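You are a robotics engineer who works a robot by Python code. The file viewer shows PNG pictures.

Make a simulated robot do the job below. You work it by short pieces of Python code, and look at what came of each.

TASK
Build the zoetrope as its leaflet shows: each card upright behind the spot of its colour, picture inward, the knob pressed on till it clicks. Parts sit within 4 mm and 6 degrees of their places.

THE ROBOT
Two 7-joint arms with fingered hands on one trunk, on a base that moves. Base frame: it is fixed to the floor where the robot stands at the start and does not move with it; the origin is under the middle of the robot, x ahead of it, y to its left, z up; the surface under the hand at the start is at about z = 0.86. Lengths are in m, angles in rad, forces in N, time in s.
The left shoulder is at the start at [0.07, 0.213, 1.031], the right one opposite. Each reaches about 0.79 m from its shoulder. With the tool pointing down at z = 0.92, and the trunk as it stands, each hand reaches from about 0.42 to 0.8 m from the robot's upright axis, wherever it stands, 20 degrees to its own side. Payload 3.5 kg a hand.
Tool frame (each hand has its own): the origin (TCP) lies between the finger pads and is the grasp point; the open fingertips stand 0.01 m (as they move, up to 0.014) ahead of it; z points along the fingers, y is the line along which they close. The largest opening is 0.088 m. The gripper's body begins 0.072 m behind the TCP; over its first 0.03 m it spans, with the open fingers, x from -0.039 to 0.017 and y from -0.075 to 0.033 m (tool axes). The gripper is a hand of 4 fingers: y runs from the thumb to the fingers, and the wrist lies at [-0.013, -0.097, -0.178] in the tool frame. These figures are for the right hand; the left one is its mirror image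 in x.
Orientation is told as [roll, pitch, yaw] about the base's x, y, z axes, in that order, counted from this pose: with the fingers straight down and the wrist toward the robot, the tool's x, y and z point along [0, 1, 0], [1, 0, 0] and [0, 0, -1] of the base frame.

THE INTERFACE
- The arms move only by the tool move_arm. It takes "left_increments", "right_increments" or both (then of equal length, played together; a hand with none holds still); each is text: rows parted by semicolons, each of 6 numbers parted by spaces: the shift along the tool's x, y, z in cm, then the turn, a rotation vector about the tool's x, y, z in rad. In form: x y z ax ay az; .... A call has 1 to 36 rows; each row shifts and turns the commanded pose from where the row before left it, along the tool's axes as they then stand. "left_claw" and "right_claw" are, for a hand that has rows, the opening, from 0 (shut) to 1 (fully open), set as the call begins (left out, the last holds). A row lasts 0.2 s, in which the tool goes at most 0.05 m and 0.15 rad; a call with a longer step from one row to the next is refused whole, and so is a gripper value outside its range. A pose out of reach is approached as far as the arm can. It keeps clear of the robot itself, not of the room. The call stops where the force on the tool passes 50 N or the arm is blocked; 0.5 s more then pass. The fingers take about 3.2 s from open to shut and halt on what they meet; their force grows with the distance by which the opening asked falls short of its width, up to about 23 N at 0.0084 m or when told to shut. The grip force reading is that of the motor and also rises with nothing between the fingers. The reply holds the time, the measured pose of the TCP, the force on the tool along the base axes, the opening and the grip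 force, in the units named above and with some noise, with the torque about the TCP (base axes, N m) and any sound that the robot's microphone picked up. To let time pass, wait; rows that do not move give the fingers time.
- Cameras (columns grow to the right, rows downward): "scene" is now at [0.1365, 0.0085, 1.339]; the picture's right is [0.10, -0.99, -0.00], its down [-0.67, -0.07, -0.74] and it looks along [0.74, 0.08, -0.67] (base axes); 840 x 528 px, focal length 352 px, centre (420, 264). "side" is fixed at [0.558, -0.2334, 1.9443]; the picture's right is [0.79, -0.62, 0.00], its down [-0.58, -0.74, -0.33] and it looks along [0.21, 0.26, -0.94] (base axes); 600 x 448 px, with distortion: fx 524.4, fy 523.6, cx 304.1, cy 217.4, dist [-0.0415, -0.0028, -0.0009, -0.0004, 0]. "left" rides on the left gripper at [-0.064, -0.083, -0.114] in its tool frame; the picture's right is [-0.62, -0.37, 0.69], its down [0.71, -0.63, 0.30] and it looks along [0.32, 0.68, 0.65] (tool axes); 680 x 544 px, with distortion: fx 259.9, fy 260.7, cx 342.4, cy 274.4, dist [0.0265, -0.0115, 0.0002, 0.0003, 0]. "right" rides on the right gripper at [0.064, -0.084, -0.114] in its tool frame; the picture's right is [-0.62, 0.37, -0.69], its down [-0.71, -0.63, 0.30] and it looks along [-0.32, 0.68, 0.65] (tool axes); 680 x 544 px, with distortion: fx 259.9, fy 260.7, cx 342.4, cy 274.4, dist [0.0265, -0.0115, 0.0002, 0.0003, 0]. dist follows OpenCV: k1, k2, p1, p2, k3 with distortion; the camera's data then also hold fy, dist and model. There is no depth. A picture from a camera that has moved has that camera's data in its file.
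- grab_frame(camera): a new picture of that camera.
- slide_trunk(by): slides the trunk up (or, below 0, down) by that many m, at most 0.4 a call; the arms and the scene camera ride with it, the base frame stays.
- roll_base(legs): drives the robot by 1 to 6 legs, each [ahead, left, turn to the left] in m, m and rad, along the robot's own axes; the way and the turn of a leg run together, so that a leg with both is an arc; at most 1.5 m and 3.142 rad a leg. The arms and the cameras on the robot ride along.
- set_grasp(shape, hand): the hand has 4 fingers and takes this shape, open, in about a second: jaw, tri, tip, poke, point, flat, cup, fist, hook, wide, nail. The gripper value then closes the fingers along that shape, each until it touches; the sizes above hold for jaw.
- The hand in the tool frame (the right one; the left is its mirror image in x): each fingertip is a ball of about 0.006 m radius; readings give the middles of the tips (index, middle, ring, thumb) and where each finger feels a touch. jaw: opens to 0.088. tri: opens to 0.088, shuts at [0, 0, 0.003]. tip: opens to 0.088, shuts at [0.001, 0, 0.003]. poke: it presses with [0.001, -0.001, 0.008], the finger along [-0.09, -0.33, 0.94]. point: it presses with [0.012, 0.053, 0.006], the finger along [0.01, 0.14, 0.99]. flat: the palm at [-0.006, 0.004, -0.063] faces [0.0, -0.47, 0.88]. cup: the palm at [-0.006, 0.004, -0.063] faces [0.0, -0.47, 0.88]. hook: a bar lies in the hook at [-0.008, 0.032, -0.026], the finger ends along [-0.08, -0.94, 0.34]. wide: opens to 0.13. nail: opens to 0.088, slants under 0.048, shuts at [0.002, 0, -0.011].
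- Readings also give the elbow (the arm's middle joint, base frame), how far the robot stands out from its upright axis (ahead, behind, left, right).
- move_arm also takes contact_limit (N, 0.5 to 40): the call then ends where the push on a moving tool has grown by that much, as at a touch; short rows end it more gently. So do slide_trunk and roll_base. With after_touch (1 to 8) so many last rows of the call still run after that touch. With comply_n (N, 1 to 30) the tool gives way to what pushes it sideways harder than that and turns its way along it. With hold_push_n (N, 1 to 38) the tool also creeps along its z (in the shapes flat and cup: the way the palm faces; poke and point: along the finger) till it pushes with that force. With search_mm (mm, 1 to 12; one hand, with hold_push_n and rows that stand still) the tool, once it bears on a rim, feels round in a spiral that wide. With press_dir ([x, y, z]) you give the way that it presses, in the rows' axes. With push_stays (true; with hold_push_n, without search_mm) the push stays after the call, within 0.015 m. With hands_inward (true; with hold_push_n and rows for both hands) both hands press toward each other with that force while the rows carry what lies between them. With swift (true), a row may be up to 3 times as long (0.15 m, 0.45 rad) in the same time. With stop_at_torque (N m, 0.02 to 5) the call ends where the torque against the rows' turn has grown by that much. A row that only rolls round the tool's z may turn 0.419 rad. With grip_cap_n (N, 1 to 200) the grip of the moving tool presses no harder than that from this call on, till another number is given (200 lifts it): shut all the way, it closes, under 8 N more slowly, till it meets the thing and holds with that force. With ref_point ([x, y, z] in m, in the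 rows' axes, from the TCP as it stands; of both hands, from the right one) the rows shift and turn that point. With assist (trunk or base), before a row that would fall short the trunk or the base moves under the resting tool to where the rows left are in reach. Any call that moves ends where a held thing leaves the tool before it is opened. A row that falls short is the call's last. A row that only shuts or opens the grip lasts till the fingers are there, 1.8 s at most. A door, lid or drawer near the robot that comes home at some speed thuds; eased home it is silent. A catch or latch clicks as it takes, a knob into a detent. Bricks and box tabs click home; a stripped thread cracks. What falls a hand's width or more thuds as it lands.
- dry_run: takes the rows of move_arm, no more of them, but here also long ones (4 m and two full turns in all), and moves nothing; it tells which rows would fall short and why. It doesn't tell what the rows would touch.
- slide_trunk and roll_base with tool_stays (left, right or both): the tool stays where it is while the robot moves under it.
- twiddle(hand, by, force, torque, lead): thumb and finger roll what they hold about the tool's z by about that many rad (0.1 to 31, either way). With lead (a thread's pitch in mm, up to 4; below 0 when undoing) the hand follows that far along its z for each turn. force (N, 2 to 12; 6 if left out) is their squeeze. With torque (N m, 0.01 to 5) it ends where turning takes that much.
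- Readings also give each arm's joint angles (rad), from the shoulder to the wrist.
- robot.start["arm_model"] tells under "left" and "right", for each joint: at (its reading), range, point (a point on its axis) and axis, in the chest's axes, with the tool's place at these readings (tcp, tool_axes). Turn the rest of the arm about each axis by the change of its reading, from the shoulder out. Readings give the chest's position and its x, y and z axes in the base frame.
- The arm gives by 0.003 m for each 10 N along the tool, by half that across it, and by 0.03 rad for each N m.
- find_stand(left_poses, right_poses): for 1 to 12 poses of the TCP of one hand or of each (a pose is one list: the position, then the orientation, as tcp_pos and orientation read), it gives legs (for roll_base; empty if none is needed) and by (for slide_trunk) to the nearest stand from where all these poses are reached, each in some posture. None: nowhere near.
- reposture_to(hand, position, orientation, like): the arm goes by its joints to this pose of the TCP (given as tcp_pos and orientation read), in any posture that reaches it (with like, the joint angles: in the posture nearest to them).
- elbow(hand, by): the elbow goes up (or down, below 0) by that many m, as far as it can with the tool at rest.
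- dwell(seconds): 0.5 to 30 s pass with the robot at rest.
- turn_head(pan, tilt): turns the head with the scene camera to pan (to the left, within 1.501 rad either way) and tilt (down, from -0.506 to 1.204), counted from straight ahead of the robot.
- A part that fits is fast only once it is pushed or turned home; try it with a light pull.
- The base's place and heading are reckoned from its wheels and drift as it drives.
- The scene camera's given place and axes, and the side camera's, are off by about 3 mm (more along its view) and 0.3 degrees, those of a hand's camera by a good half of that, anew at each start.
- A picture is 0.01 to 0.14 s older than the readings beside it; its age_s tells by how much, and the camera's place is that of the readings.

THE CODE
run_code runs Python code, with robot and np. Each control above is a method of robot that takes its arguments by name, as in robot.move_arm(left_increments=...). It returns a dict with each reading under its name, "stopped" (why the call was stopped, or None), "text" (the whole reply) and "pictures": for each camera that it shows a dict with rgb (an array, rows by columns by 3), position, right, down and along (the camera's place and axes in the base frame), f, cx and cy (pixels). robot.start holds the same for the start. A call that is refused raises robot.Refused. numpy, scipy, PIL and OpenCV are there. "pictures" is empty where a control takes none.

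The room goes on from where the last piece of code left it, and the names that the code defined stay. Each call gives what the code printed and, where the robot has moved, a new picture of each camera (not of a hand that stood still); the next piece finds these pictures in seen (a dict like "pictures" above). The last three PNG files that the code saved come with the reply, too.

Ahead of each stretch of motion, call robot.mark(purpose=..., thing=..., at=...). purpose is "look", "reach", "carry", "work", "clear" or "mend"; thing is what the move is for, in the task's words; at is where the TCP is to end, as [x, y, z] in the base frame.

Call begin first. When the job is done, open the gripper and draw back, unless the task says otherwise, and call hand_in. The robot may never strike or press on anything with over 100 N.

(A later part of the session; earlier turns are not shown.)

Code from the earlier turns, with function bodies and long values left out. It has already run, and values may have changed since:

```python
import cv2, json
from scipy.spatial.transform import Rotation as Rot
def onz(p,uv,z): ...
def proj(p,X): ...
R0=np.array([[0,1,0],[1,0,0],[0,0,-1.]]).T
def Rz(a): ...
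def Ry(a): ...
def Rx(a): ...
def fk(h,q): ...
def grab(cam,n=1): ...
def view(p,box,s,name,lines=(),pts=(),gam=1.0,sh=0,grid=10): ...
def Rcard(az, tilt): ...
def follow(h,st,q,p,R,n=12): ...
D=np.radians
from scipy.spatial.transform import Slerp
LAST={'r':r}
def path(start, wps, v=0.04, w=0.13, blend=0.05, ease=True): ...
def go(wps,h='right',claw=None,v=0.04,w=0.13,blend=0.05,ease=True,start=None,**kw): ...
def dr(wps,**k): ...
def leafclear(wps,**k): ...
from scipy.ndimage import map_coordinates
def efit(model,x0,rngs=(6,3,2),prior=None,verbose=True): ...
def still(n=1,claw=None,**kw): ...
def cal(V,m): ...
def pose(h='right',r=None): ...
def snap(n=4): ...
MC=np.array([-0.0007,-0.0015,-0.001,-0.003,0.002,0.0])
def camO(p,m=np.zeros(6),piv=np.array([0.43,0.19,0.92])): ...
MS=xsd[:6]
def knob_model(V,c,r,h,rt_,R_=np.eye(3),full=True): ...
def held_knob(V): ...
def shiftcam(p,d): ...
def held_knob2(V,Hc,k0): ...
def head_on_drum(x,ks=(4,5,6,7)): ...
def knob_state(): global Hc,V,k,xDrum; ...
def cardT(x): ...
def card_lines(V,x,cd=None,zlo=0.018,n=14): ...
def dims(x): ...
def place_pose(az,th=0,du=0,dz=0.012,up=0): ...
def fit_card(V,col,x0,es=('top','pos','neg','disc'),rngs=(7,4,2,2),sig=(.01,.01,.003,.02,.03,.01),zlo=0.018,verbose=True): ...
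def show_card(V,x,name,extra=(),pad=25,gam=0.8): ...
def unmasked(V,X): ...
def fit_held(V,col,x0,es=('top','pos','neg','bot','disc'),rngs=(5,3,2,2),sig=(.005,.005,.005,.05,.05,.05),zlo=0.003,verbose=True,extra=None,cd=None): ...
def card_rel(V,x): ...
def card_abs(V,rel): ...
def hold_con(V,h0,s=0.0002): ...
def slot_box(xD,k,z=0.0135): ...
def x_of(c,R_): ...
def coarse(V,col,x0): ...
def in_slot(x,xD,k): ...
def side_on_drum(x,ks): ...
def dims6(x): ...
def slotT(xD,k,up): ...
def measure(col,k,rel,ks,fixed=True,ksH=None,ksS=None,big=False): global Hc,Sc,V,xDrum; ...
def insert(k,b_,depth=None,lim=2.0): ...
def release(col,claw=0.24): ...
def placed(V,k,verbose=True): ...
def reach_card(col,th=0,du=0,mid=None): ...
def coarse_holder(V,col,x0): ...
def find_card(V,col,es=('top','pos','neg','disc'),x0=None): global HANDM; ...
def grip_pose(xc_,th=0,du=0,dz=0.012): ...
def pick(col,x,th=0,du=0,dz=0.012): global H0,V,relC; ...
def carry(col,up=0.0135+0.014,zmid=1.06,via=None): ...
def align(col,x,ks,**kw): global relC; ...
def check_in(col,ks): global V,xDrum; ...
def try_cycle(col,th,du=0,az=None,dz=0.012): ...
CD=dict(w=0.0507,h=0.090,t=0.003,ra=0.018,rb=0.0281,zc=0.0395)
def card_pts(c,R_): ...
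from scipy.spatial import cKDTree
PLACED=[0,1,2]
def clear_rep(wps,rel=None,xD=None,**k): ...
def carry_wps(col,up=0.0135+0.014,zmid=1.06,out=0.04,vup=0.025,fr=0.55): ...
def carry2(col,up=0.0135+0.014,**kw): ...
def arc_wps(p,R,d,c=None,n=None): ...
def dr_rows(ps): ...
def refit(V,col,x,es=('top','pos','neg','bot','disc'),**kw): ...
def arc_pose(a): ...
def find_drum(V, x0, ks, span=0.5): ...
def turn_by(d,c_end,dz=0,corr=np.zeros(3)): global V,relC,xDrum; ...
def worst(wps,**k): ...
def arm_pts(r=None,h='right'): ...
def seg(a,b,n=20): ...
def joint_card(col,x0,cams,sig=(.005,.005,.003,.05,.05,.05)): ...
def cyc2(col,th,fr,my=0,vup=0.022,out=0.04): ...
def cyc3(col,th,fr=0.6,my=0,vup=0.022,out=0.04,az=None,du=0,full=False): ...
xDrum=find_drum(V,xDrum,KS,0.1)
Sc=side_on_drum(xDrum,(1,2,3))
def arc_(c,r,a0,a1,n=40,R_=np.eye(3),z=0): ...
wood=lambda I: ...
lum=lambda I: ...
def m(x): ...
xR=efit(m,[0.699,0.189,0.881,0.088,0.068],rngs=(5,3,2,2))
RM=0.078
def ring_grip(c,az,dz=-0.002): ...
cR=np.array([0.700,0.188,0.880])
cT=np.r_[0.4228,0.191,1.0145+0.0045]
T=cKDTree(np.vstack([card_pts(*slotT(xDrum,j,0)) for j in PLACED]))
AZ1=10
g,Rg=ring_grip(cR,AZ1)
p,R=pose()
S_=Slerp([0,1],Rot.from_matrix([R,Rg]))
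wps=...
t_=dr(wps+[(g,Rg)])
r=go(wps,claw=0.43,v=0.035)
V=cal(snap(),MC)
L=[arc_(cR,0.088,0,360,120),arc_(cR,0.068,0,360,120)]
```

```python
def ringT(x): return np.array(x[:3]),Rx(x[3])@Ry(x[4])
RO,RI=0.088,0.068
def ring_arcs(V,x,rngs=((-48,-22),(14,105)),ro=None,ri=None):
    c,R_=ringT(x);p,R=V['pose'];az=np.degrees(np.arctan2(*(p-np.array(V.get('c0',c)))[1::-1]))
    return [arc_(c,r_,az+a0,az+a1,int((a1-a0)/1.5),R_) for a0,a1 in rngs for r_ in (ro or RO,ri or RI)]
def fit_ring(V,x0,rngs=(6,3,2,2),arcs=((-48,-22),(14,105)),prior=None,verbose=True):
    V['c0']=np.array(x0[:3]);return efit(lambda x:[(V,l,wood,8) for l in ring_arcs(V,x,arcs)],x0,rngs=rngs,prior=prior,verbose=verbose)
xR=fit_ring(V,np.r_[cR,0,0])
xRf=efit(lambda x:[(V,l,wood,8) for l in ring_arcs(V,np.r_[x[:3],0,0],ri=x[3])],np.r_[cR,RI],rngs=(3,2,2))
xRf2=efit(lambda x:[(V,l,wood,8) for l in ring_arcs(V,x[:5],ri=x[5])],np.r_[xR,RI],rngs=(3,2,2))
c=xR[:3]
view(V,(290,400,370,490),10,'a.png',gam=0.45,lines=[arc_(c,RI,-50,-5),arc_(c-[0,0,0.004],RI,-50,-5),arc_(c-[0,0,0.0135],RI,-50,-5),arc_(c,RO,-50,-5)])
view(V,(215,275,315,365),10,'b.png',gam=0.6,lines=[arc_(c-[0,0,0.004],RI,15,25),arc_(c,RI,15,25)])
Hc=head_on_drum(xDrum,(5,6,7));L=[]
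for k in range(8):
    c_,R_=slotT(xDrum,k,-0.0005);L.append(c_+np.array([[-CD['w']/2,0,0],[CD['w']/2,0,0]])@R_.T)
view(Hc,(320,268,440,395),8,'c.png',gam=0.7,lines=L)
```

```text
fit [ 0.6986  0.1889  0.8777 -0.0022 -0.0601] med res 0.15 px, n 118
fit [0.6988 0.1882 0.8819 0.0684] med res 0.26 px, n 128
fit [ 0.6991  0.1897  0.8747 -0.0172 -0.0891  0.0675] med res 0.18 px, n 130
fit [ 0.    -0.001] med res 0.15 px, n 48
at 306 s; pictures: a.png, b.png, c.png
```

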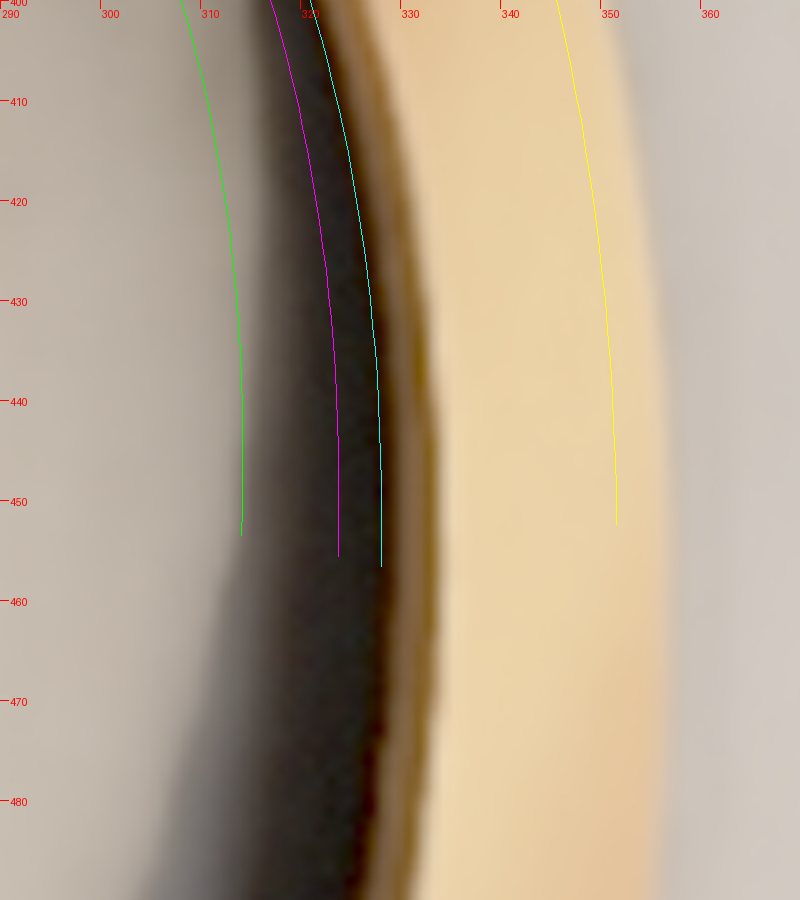

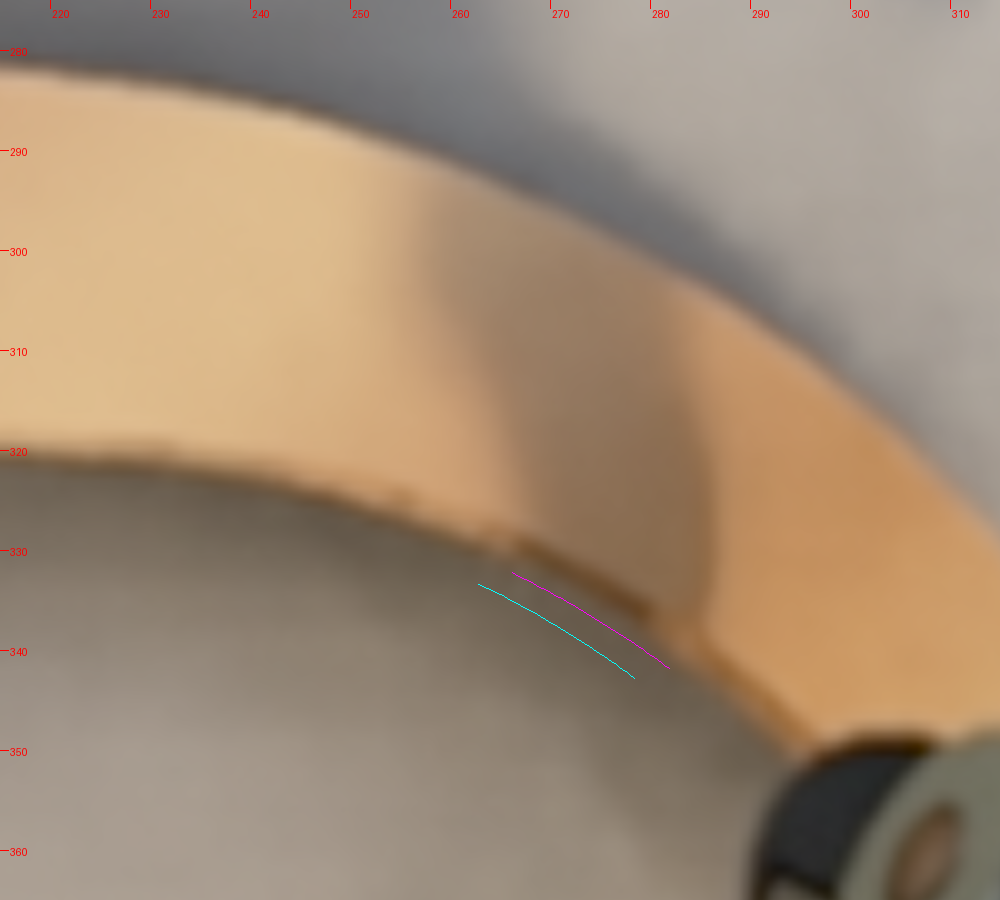

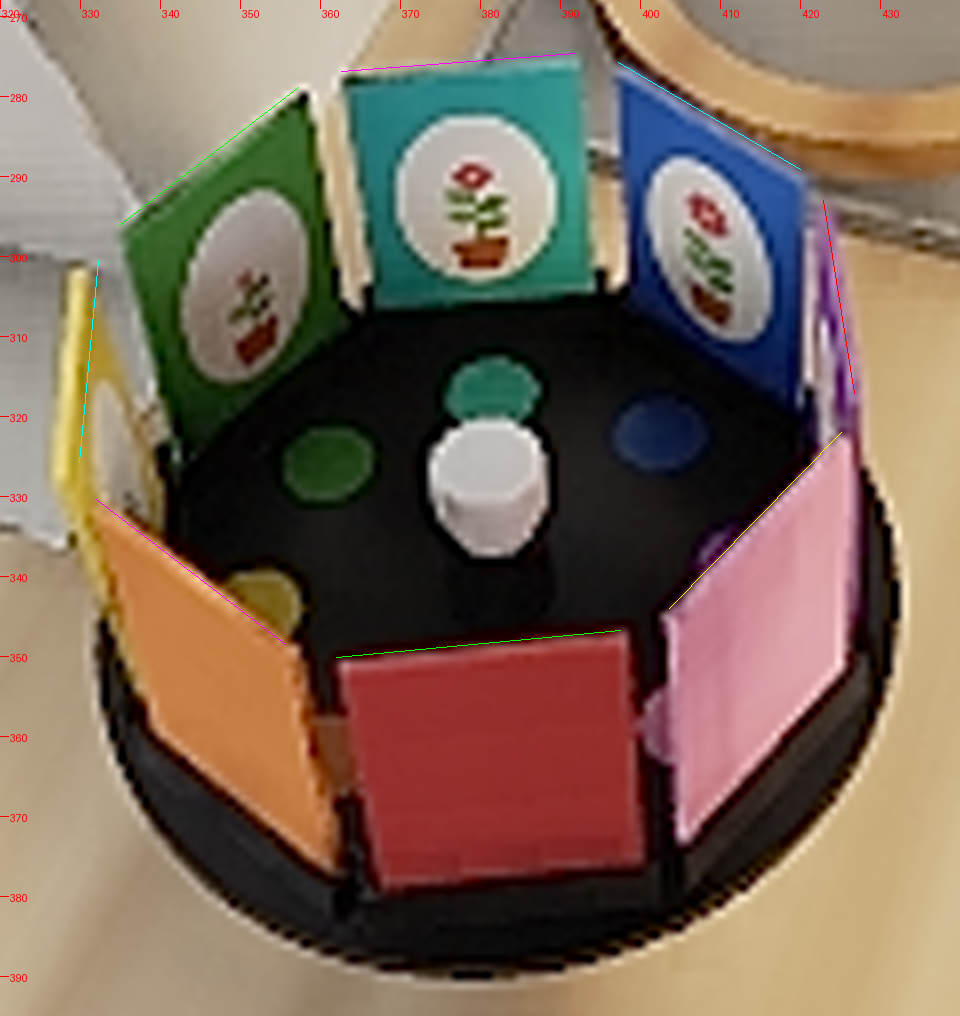

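```python
cR=np.array([0.6992,0.1882,0.8805]);g,Rg=ring_grip(cR,AZ1,dz=-0.0027)
r=go([(g+[0,0,0.014],Rg),(g,Rg)],v=0.005,blend=0.004,claw=0.39,contact_limit=2.5);print(r['right_fingertips'])
V=cal(snap(),MC);V['c0']=cR
xRf=efit(lambda x:[(V,l,wood,8) for l in ring_arcs(V,np.r_[x[:3],0,0],ri=x[3],rngs=((-45,-25),(16,95)))],np.r_[cR,RI],rngs=(4,2,2))
p,R=pose();print('rim middle in tool',R.T@(xRf[:3]+RM*np.r_[(p-xRf[:3])[:2],0]/np.linalg.norm((p-xRf[:3])[:2])-p),'centre in tool',R.T@(xRf[:3]-p))
view(V,(230,240,400,410),5.5,'a.png',gam=0.6)
```

```text
stop: None | t 307.9 pos [0.7789, 0.2022, 0.8781] ori [0.004, 0.002, 0.179] F [0.1, 0.1, 0.2] gap 0.034 grip 0.1 q [2.066, 0.56, -0.496, 1.183, 0.037, -0.204, 0.38]
    right joints allow a turn about the tool's z of: [1.047, -1.047]
    rows 7 err mm [-0.1 -0.1  0.3] deg [0.21 0.15 0.26]
[[0.0069, 0.0227, 0.0031], [-0.0079, 0.023, 0.003], [-0.0206, -0.0058, -0.0462], [0.0008, -0.0241, 0.0028]]
fit [0.7001 0.188  0.8814 0.0684] med res 0.22 px, n 102
rim middle in tool [ 0.     -0.002  -0.0033] centre in tool [ 0.0001 -0.08   -0.0031]
at 308 s; pictures: scene, right, side, a.png
```

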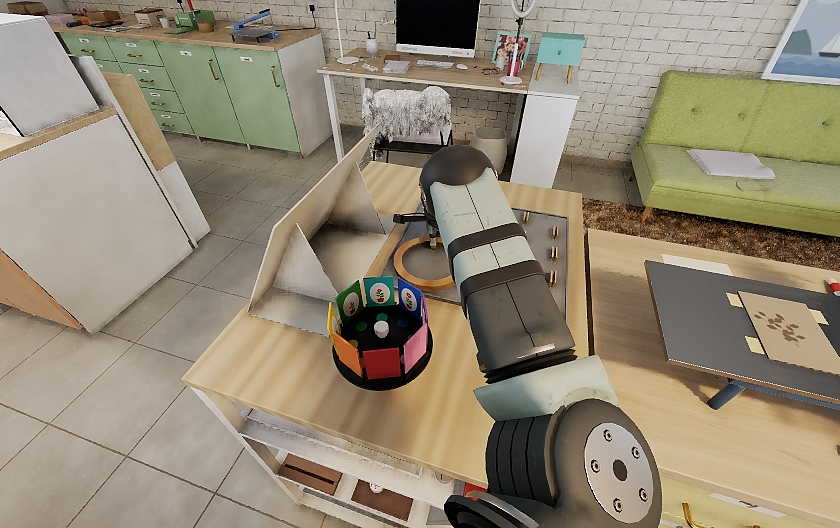

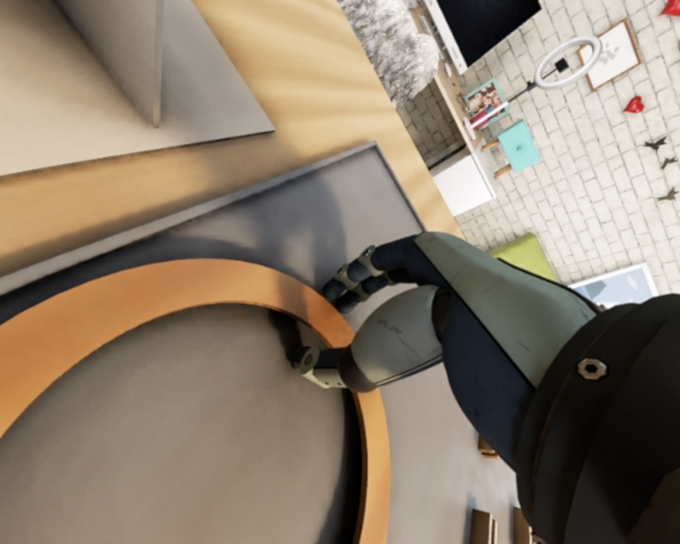

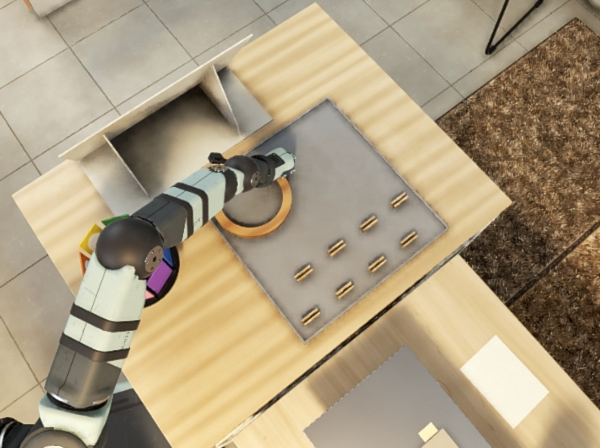

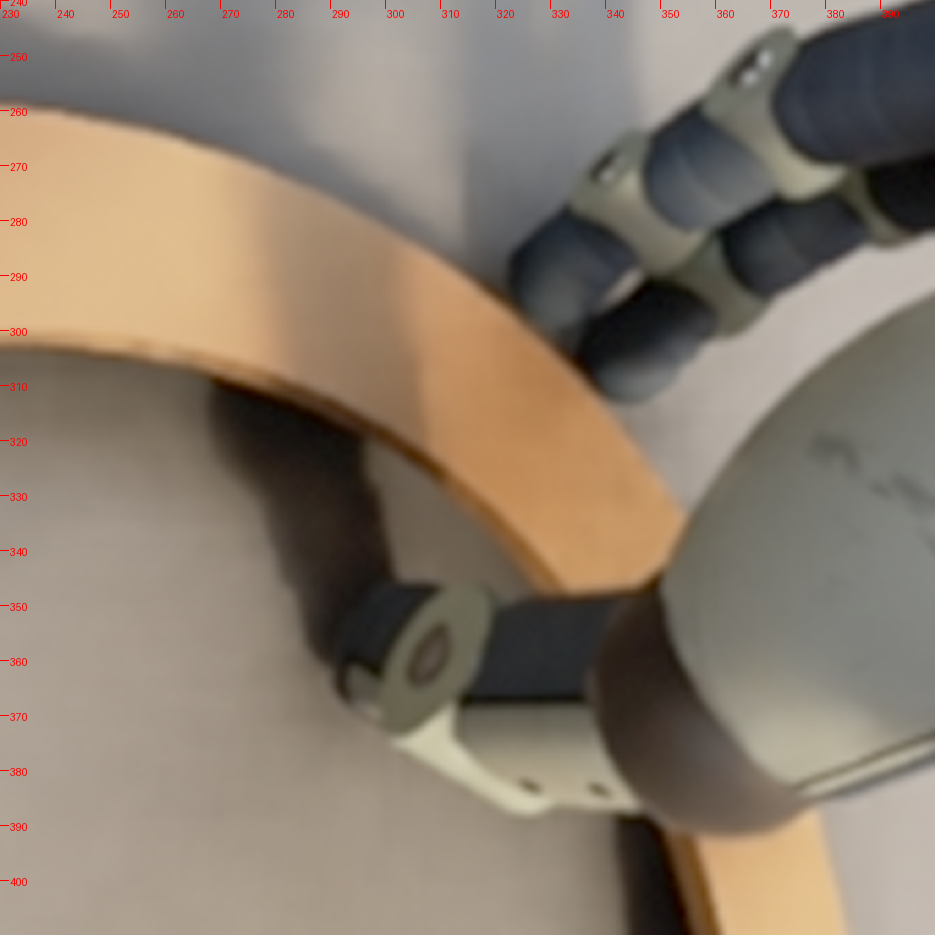

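```python
Vref=V;xRref=np.r_[xRf[:3],0,0]
Href=grab('scene',4);Sref=camO(grab('side',4),MS)
r=still(2,claw=0.0,grip_cap_n=12);print(r['right_fingertips']);assert r['right_grasp_force']>5 and r['right_finger_gap']>0.008
Vc=cal(snap(),MC)
robot.mark(purpose='carry',thing='ring',at=ring_grip(cT,68)[0].tolist())
p,R=pose();r=go([(p+[0,0,0.03],R)],v=0.008);print(r['right_fingertips'])
V=cal(snap(),MC)
ARCS=((-45,-27),(18,95))
xa=fit_ring(Vref,xRref,arcs=ARCS);xb=fit_ring(Vc,xRref,arcs=ARCS);xc_=fit_ring(V,xb+[0,0,0.03,0,0],rngs=(12,6,3,2),arcs=ARCS)
view(V,(0,200,440,544),2.2,'a.png',gam=0.8,lines=ring_arcs(V,xc_,ARCS))
```

```text
stop: None | t 310.0 pos [0.779, 0.2024, 0.8782] ori [0.004, 0.002, 0.179] F [0.3, 0.8, 0.6] gap 0.0083 grip 10.0 q [2.066, 0.56, -0.494, 1.183, 0.037, -0.204, 0.38]
    right_mean force: [0.04, -0.18, 0.22]
    right_touch: [[0.008, 0.0146, -0.0146], -, [-0.0202, 0.0052, -0.0265], [-0.0002, -0.007, -0.0215]]
    right joints allow a turn about the tool's z of: [1.047, -1.047]
[[0.0057, 0.0083, 0.0022], [-0.0077, 0.004, 0.001], [-0.0218, -0.0057, -0.0523], [0.0026, 0.0, -0.001]]
stop: None | t 311.7 pos [0.7795, 0.2027, 0.9084] ori [0.004, 0.002, 0.179] F [0.5, 0.4, -0.9] gap 0.0045 grip 8.0 q [2.149, 0.541, -0.531, 1.21, 0.04, -0.248, 0.36]
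    right_touch: [[0.0081, 0.0155, -0.0198], -, [-0.0215, 0.0063, -0.0274], [0.0014, -0.0066, -0.0222]]
    right joints allow a turn about the tool's z of: [1.047, -1.047]
    rows 6 err mm [0.5 0.3 0.2] deg [ 0.  0. -0.]
[[0.0069, 0.0074, 0.0021], [-0.0077, 0.004, 0.001], [-0.0211, -0.0032, -0.0544], [0.0022, -0.0009, 0.0001]]
fit [ 0.6993  0.1887  0.878   0.0061 -0.0568] med res 0.22 px, n 103
fit [ 0.7076  0.1865  0.8682  0.0167 -0.0852] med res 0.11 px, n 59
fit [0.6904 0.1766 0.9296 0.2517 0.0935] med res 0.10 px, n 30
at 312 s; pictures: scene, right, side, a.png
```

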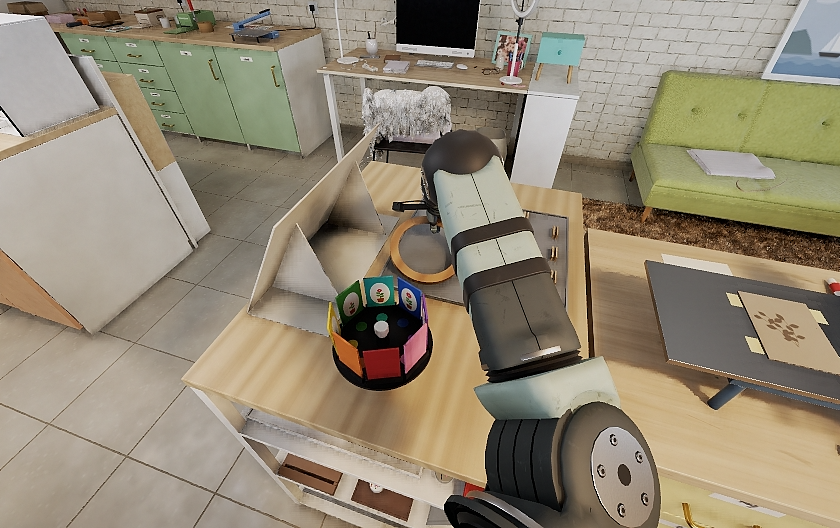

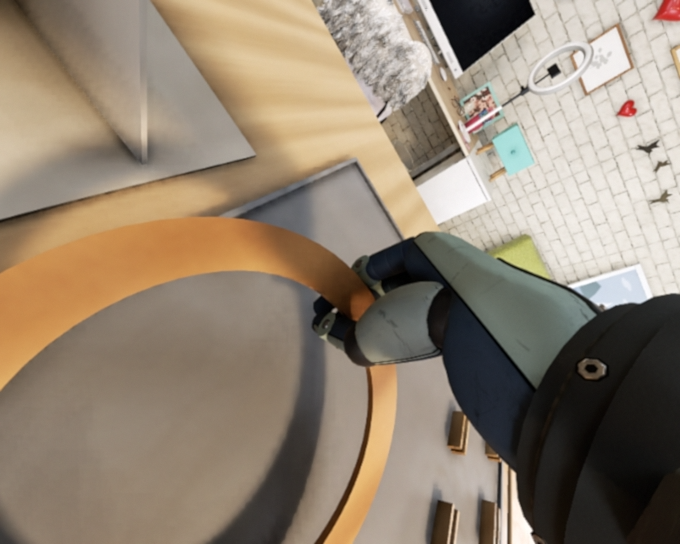

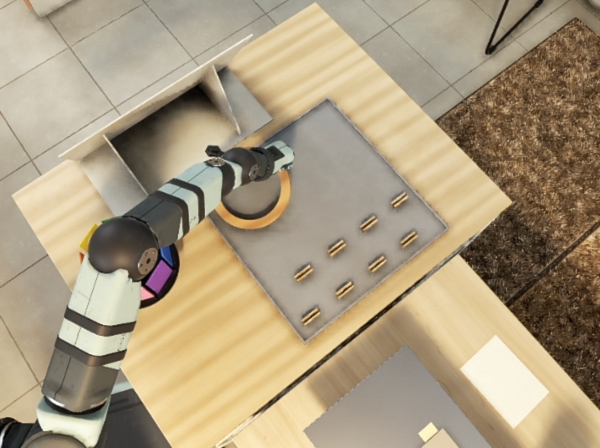

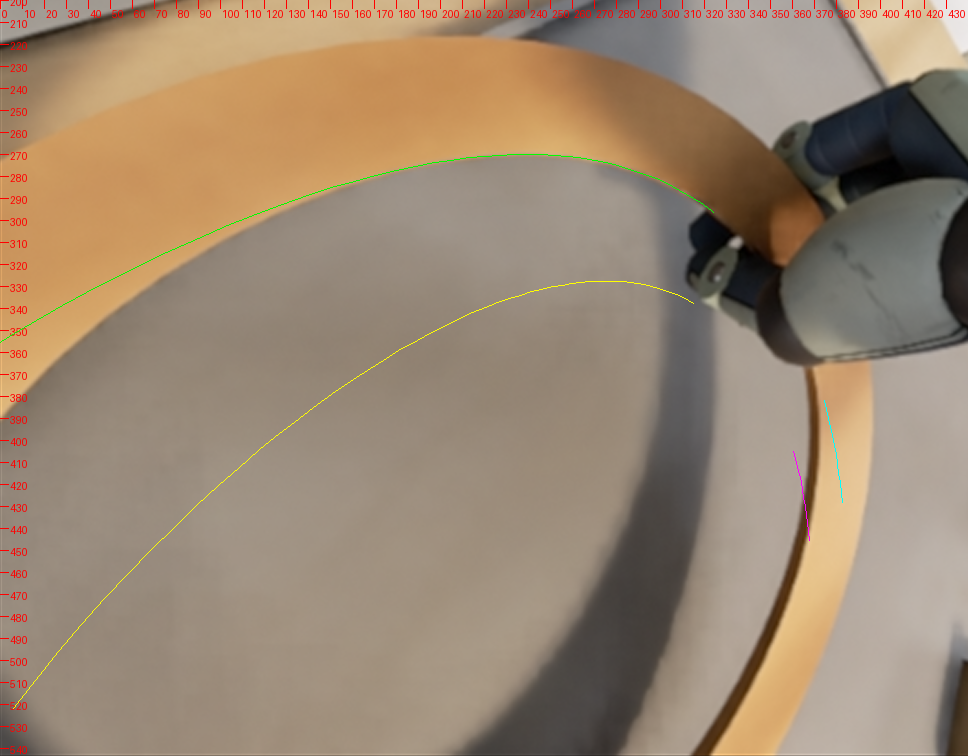

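```python
Hc=head_on_drum(xDrum,(5,6,7));Sc=camO(grab('side',4),MS)
def woodmask(C_):
    I=C_['f32'] if 'f32' in C_ else C_['rgb'].astype(np.float32);return cv2.GaussianBlur(((I[...,0]-I[...,2])/(I.sum(2)+30)).astype(np.float32),(0,0),1.0)
def ring_search(V,cams,p0,az,lim):
    FV=woodmask(V);FC=[woodmask(C_) for C_,_ in cams]
    def mk(u):
        R_=Rz(az)@Ry(u[0])@Rx(u[1])@Rz(-az);return p0+u[2:5]-R_@Rz(az)@[RM,0,0],R_
    def sc(u):
        c,R_=mk(u);s=0
        for C_,F,arcs in [(V,FV,[(np.degrees(az)+a,np.degrees(az)+b) for a,b in ((-55,-25),(15,85))])]+[(C_,F,a_) for (C_,a_),F in zip(cams,FC)]:
            d=0.001 if C_ is V else 0.003
            for a0,a1 in arcs:
                f=[map_coordinates(F,proj(C_,arc_(c,r_,a0,a1,int((a1-a0)/4),R_))[:,::-1].T,order=1,mode='nearest') for r_ in (RI-3*d,RI-d,RI+d,RI+3*d,RO-3*d,RO-d,RO+d,RO+3*d)]
                s+=np.clip(f[2]-f[1],-.1,.1).sum()+np.clip(f[5]-f[6],-.1,.1).sum()+np.clip(f[3]-f[0],-.1,.1).sum()+np.clip(f[4]-f[7],-.1,.1).sum()
        return -s
    from scipy.optimize import differential_evolution
    s=differential_evolution(sc,lim,seed=1,maxiter=60,popsize=12,tol=1e-3,polish=False);c,R_=mk(s.x);n=R_[:,2];print('search',s.x,s.fun)
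    return np.r_[c,np.arctan2(-n[1],n[2]),np.arcsin(n[0])]
p,R=pose()
xs=ring_search(V,[(Hc,[(60,230)]),(Sc,[(190,340)])],p,D(10),[(-0.6,0.1),(-0.3,0.3),(-0.015,0.015),(-0.015,0.015),(0,0.04)])
def show_ring(C_,x,name,pad=12,arcs=((0,360),),extra=(),gam=0.8,W=900):
    c,R_=ringT(x);L=[arc_(c,r_,a0,a1,90,R_) for a0,a1 in arcs for r_ in (RO,RI)]+list(extra);uv=proj(C_,np.vstack(L));lo=np.maximum(uv.min(0)-pad,0).astype(int);hi=np.minimum(uv.max(0)+pad,C_['rgb'].shape[1::-1]).astype(int)
    view(C_,(lo[0],lo[1],hi[0],hi[1]),W/max(hi-lo),name,lines=L,gam=gam,grid=20)
print(xs);c,R_=ringT(xs);print('lowest skirt z',arc_(c,RO,0,360,90,R_,-0.014)[:,2].min())
show_ring(V,xs,'a.png',arcs=((-50,-10),(22,100)));show_ring(Hc,xs,'b.png');show_ring(Sc,xs,'c.png')
```

```text
fit [ 0.0001 -0.001 ] med res 0.15 px, n 47
search [-0.4104  0.1055 -0.0016  0.0091  0.0295] -37.097450256347656
[ 0.7075  0.1994  0.9068  0.187  -0.3816]
lowest skirt z 0.8579056593570761
at 312 s; pictures: a.png, b.png, c.png
```

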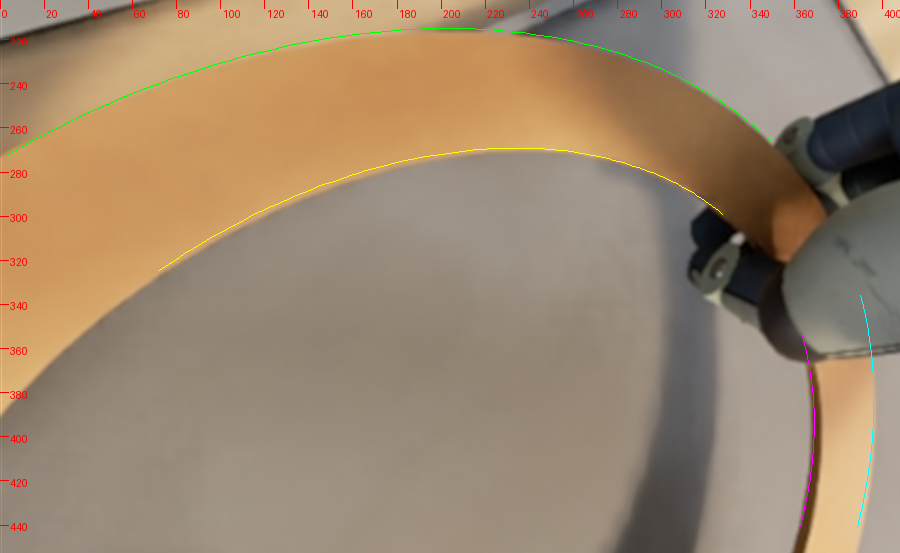

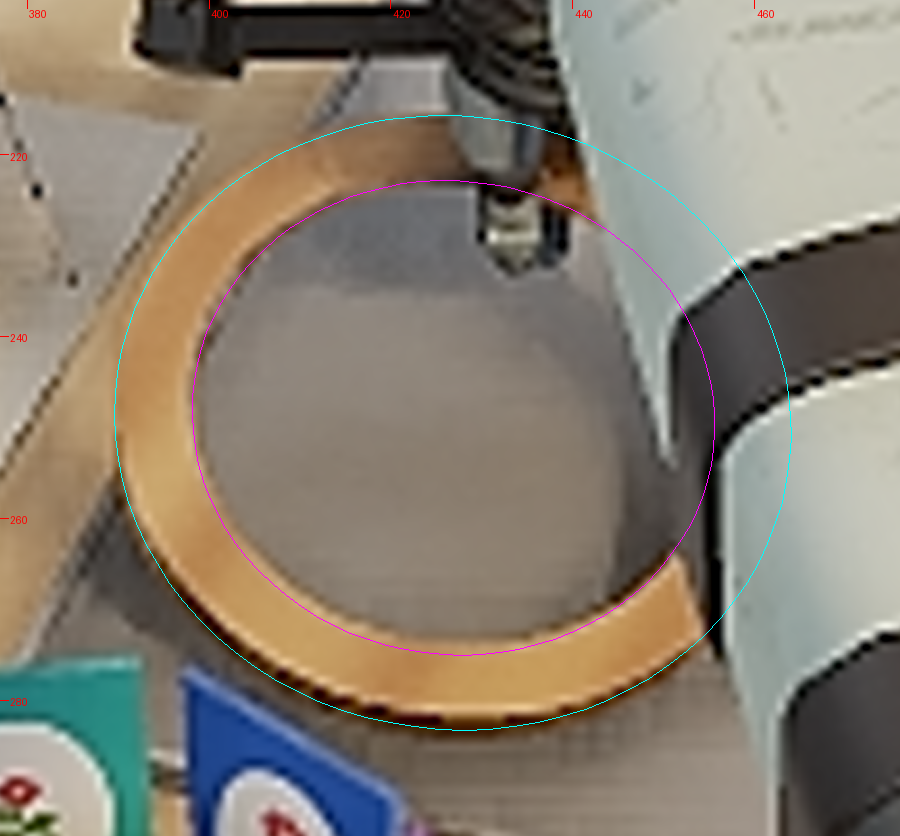

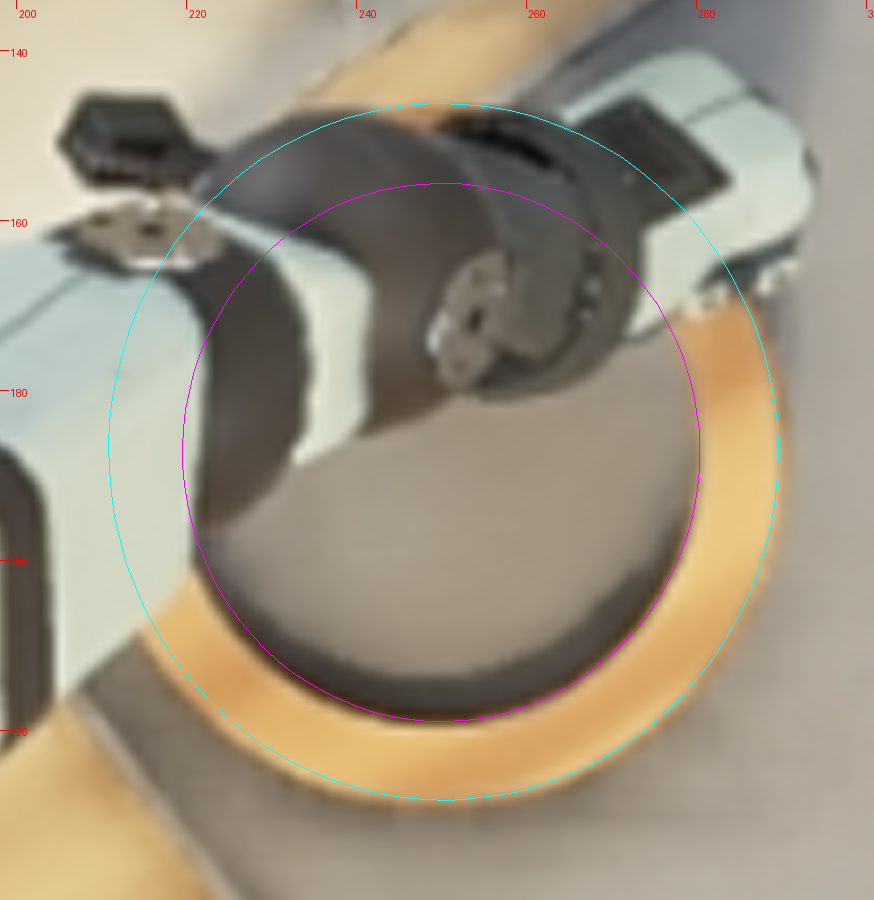

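```python
def camfix(C_,xknown,arcs):
    d=efit(lambda d:[(shiftcam(C_,np.r_[d,0]),arc_(xknown[:3],r_,a0,a1,50),wood) for a0,a1 in arcs for r_ in (RO,RI)],[0,0],rngs=(3,2));return np.r_[d,0]
dH_=camfix(Href,xRref,[(50,230)]);dS_=camfix(Sref,xRref,[(190,340)])
H2=shiftcam(grab('scene',4),dH_);S2=shiftcam(camO(grab('side',4),MS),dS_)
def ring_model(x,cams):
    c,R_=ringT(x);return [(C_,arc_(c,r_,a0,a1,max(6,int((a1-a0)/3)),R_),wood,6) for C_,arcs in cams for a0,a1 in arcs for r_ in (RO,RI)]
xs2=efit(lambda x:ring_model(x,[(V,[(-50,-20),(25,100)]),(H2,[(110,230)]),(S2,[(195,335)])]),xs,rngs=(4,3,2));c,R_=ringT(xs2);B=arc_(c,RO,0,360,90,R_,-0.0145);print('lowest',B[B[:,2].argmin()])
print('tray rim',onz(S2,[[200,185],[240,156.5]],0.872),onz(S2,[[203,209],[228,243]],0.872))
```

```text
fit [ 0.0011 -0.0019] med res 0.15 px, n 92
fit [-0.      0.0003] med res 0.23 px, n 100
fit [ 0.7063  0.1979  0.9108  0.175  -0.3137] med res 0.23 px, n 239
lowest [0.6385 0.1606 0.8664]
Traceback (most recent call last):
  File "code135", line 8, in <module>
    print('tray rim',onz(S2,[[200,185],[240,156.5]],0.872),onz(S2,[[203,209],[228,243]],0.872))
                     ~~~^^^^^^^^^^^^^^^^^^^^^^^^^^^^^^^^^^
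  File "code2", line 16, in onz
    o,v=ray(p,uv); return o+v*(z-o[2])/v[2]
        ~~~^^^^^^
  File "code2", line 13, in ray
    n=cv2.undistortPointsIter(np.array([[uv]],float),K,d,None,None,(3,50,1e-9))[0,0]
      ~~~~~~~~~~~~~~~~~~~~~~~^^^^^^^^^^^^^^^^^^^^^^^^^^^^^^^^^^^^^^^^^^^^^^^^^^
cv2.error: OpenCV(4.12.0) /io/opencv/modules/core/src/matrix_transform.cpp:181: error: (-215:Assertion failed) _src.dims() <= 2 && esz <= 32 in function 'transpose'
at 312 s; pictures: none, as the robot has not moved
```

```python
for uv in [[200,185],[240,156.5],[203,209],[228,243]]: print(onz(S2,uv,0.872))
print(B[:,1].max(),B[:,0].min())
```

```text
[0.6281 0.2842 0.872 ]
[0.739  0.2882 0.872 ]
[0.6021 0.2328 0.872 ]
[0.6021 0.1359 0.872 ]
0.28709102184591856 0.6271305078020935
at 312 s; pictures: none, as the robot has not moved
```

```python
p,R=pose();tg=np.array([0.783,0.189,0.878])
robot.mark(purpose='mend',thing='ring',at=tg.tolist())
r=go([(np.r_[tg[:2],0.889],R),(tg,R)],v=0.006,blend=0.006,contact_limit=4)
r=still(3,claw=0.44);print(r['right_fingertips'],r['text'][-200:])
V=cal(snap(),MC);H2=shiftcam(grab('scene',4),dH_);S2=shiftcam(camO(grab('side',4),MS),dS_)
p,R=pose();xs=ring_search(V,[(H2,[(110,230)]),(S2,[(195,335)])],p,D(10),[(-0.1,0.02),(-0.05,0.05),(-0.015,0.015),(-0.025,0.025),(0,0.012)])
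xs2=efit(lambda x:ring_model(x,[(V,[(-45,-20),(25,100)]),(H2,[(110,230)]),(S2,[(195,335)])]),xs,rngs=(4,3,2))
show_ring(V,xs2,'a.png',arcs=((-50,-10),(22,100)));show_ring(H2,xs2,'b.png',W=600)
```

```text
stop: None | t 313.8 pos [0.7832, 0.1896, 0.8789] ori [0.004, 0.002, 0.179] F [-0.5, -1.0, -0.2] gap 0.0022 grip 10.3 q [2.087, 0.581, -0.511, 1.203, 0.024, -0.19, 0.358]
    right_touch: [[0.008, 0.0135, -0.0178], -, [-0.0211, 0.0068, -0.0276], [0.0006, -0.0072, -0.0253]]
    right joints allow a turn about the tool's z of: [1.047, -1.047]
    rows 8 err mm [0.2 0.6 0.9] deg [ 0.  0. -0.]
stop: None | t 315.8 pos [0.7832, 0.1895, 0.879] ori [0.004, 0.002, 0.179] F [0.9, 0.7, -0.5] gap 0.039 grip 0.1 q [2.087, 0.583, -0.513, 1.203, 0.024, -0.19, 0.358]
    right_mean force: [0.23, 0.07, -0.41]
    right joints allow a turn about the tool's z of: [1.047, -1.047]
[[0.007, 0.0254, 0.0031], [-0.0073, 0.0246, 0.003], [-0.0207, -0.0065, -0.0459], [-0.0009, -0.0257, 0.002]] tands out: [0.571, 0.265, 0.37, 0.702]
chest position: [0.0045, -0.0566, 1.1418]
chest axes: [[0.3425, 0.9395, -0.0029], [-0.9395, 0.3425, 0.0011], [0.002, 0.0023, 1.0]]
head pan, tilt: [-0.901, 0.75]
search [-0.0516  0.0186 -0.0033  0.0096  0.0045] -30.877063751220703
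fit [ 0.7046  0.1859  0.8821  0.0016 -0.0081] med res 0.19 px, n 213
at 316 s; pictures: scene, right, side, a.png, b.png
```

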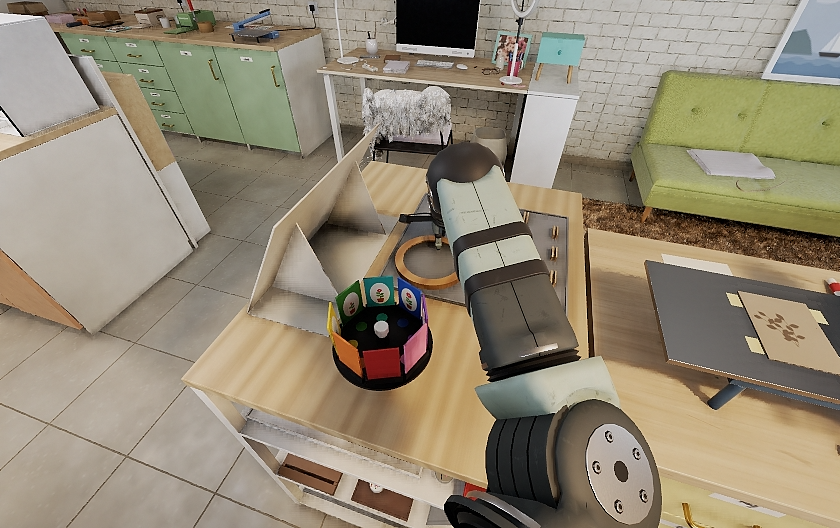

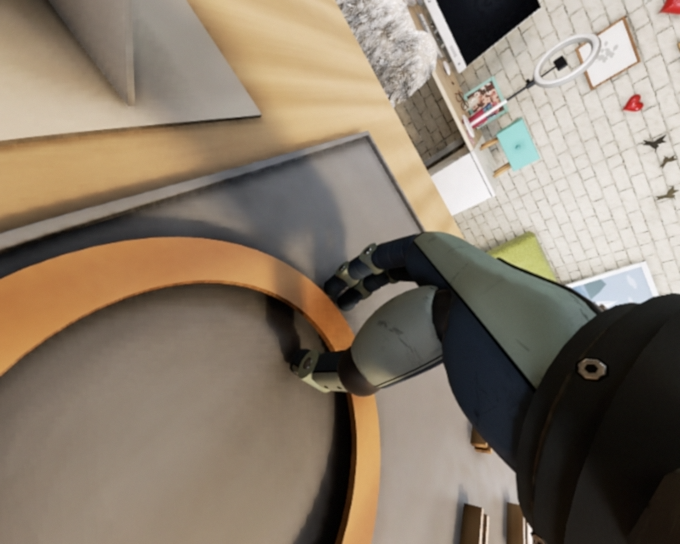

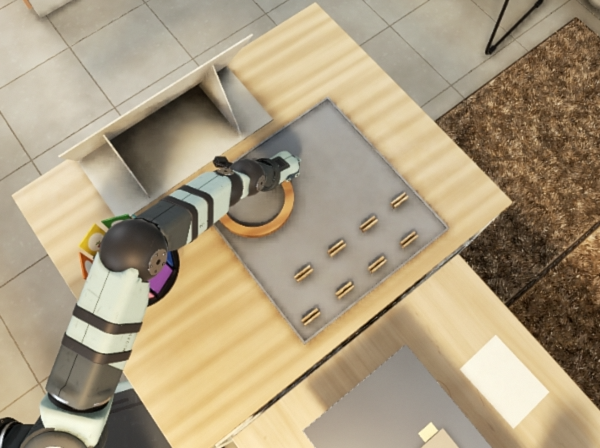

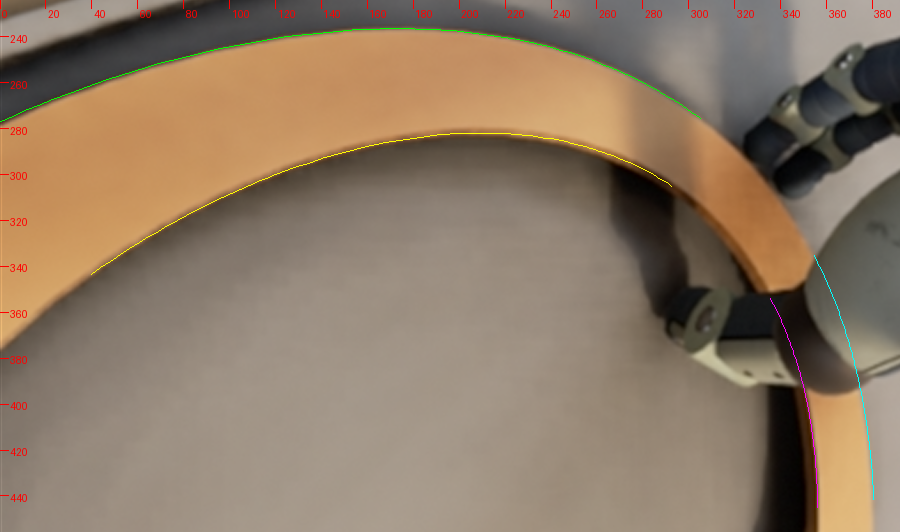

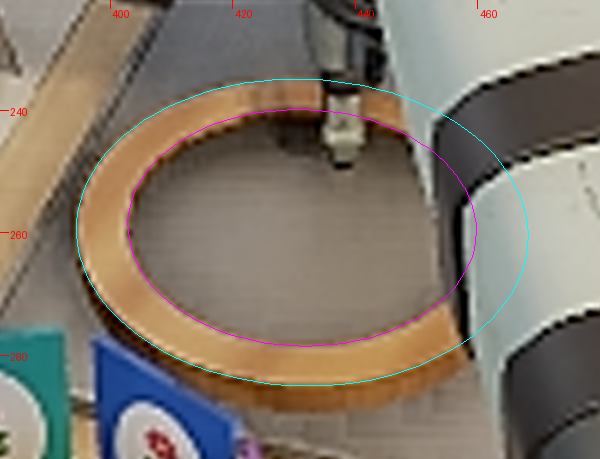

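```python
p,R=V['pose'];tips=np.array(r['right_fingertips'])
def ball(C_,X,rad=0.006):
    d=X-C_['position'];d/=np.linalg.norm(d);u=np.cross(d,[0.3,0.2,1]);u/=np.linalg.norm(u);w_=np.cross(d,u);a=np.linspace(0,2*np.pi,30);return X+rad*(np.outer(np.cos(a),u)+np.outer(np.sin(a),w_))
view(V,(270,255,390,400),6.5,'a.png',gam=0.5,lines=[ball(V,p+R@t) for t in tips[[0,1,3]]])
view(H2,(420,225,455,260),18,'b.png',gam=0.6,lines=[ball(H2,p+R@t) for t in tips[[0,1,3]]])
print(MC)
```

```text
[-0.0007 -0.0015 -0.001  -0.003   0.002   0.    ]
at 316 s; pictures: a.png, b.png
```

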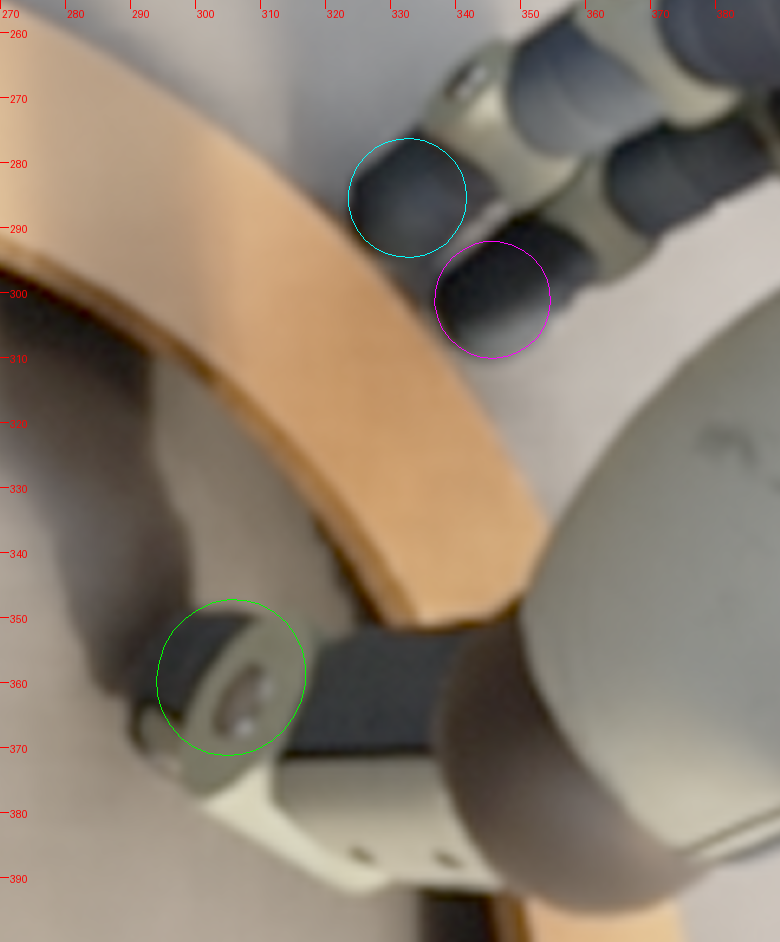

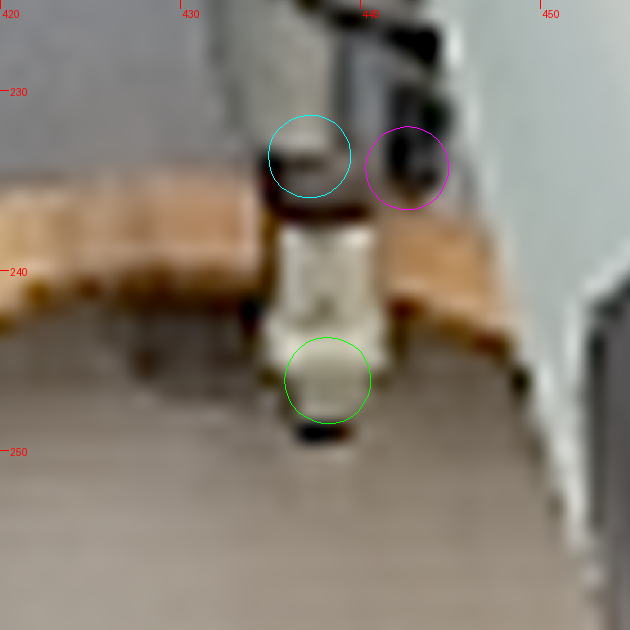

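```python
cR=np.r_[xs2[:2],0.8817];AZ1=4
def ring_grip2(c,az,tl=6,dz=-0.0003):
    Rg=Rz(D(az))@Ry(D(tl))@R0;return np.array(c)+Rz(D(az))@[RM+0.002,0,0]+[0,0,dz],Rg
g,Rg=ring_grip2(cR,AZ1);print(g,Rg[:,1]);assert Rg[2,1]<0
r=go([(g,Rg)],v=0.003,w=0.05,claw=0.36)
V=cal(snap(),MC);V['c0']=cR
xRf=efit(lambda x:[(V,l,wood,8) for l in ring_arcs(V,np.r_[x[:3],0,0],ri=x[3],rngs=((-45,-25),(16,95)))],np.r_[cR,RI],rngs=(4,2,2))
p,R=pose();print('TCP over ring top',p[2]-xRf[2],'tips below top',[(xRf[2]-(p+R@t)[2]).round(4) for t in np.array(r['right_fingertips'])[[0,1,3]]],'centre in tool',R.T@(xRf[:3]-p))
```

```text
[0.7844 0.1915 0.8814] [ 0.9921  0.0694 -0.1045]
stop: None | t 317.0 pos [0.7847, 0.1913, 0.8809] ori [-0.005, 0.104, 0.069] F [0.5, -0.5, -0.4] gap 0.0329 grip 0.0 q [2.035, 0.602, -0.469, 1.051, 0.066, -0.414, 0.429]
    right joints allow a turn about the tool's z of: [0.698, -1.047]
    rows 5 err mm [ 0.3 -0.2 -0.5] deg [-0.28 -0.06 -0.02]
fit [0.7049 0.1865 0.8817 0.0685] med res 0.19 px, n 109
TCP over ring top -0.0007767970096778098 tips below top [np.float64(0.006), np.float64(0.0063), np.float64(0.0005)] centre in tool [ 0.0007 -0.0796  0.0075]
at 317 s; pictures: scene, right, side
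```

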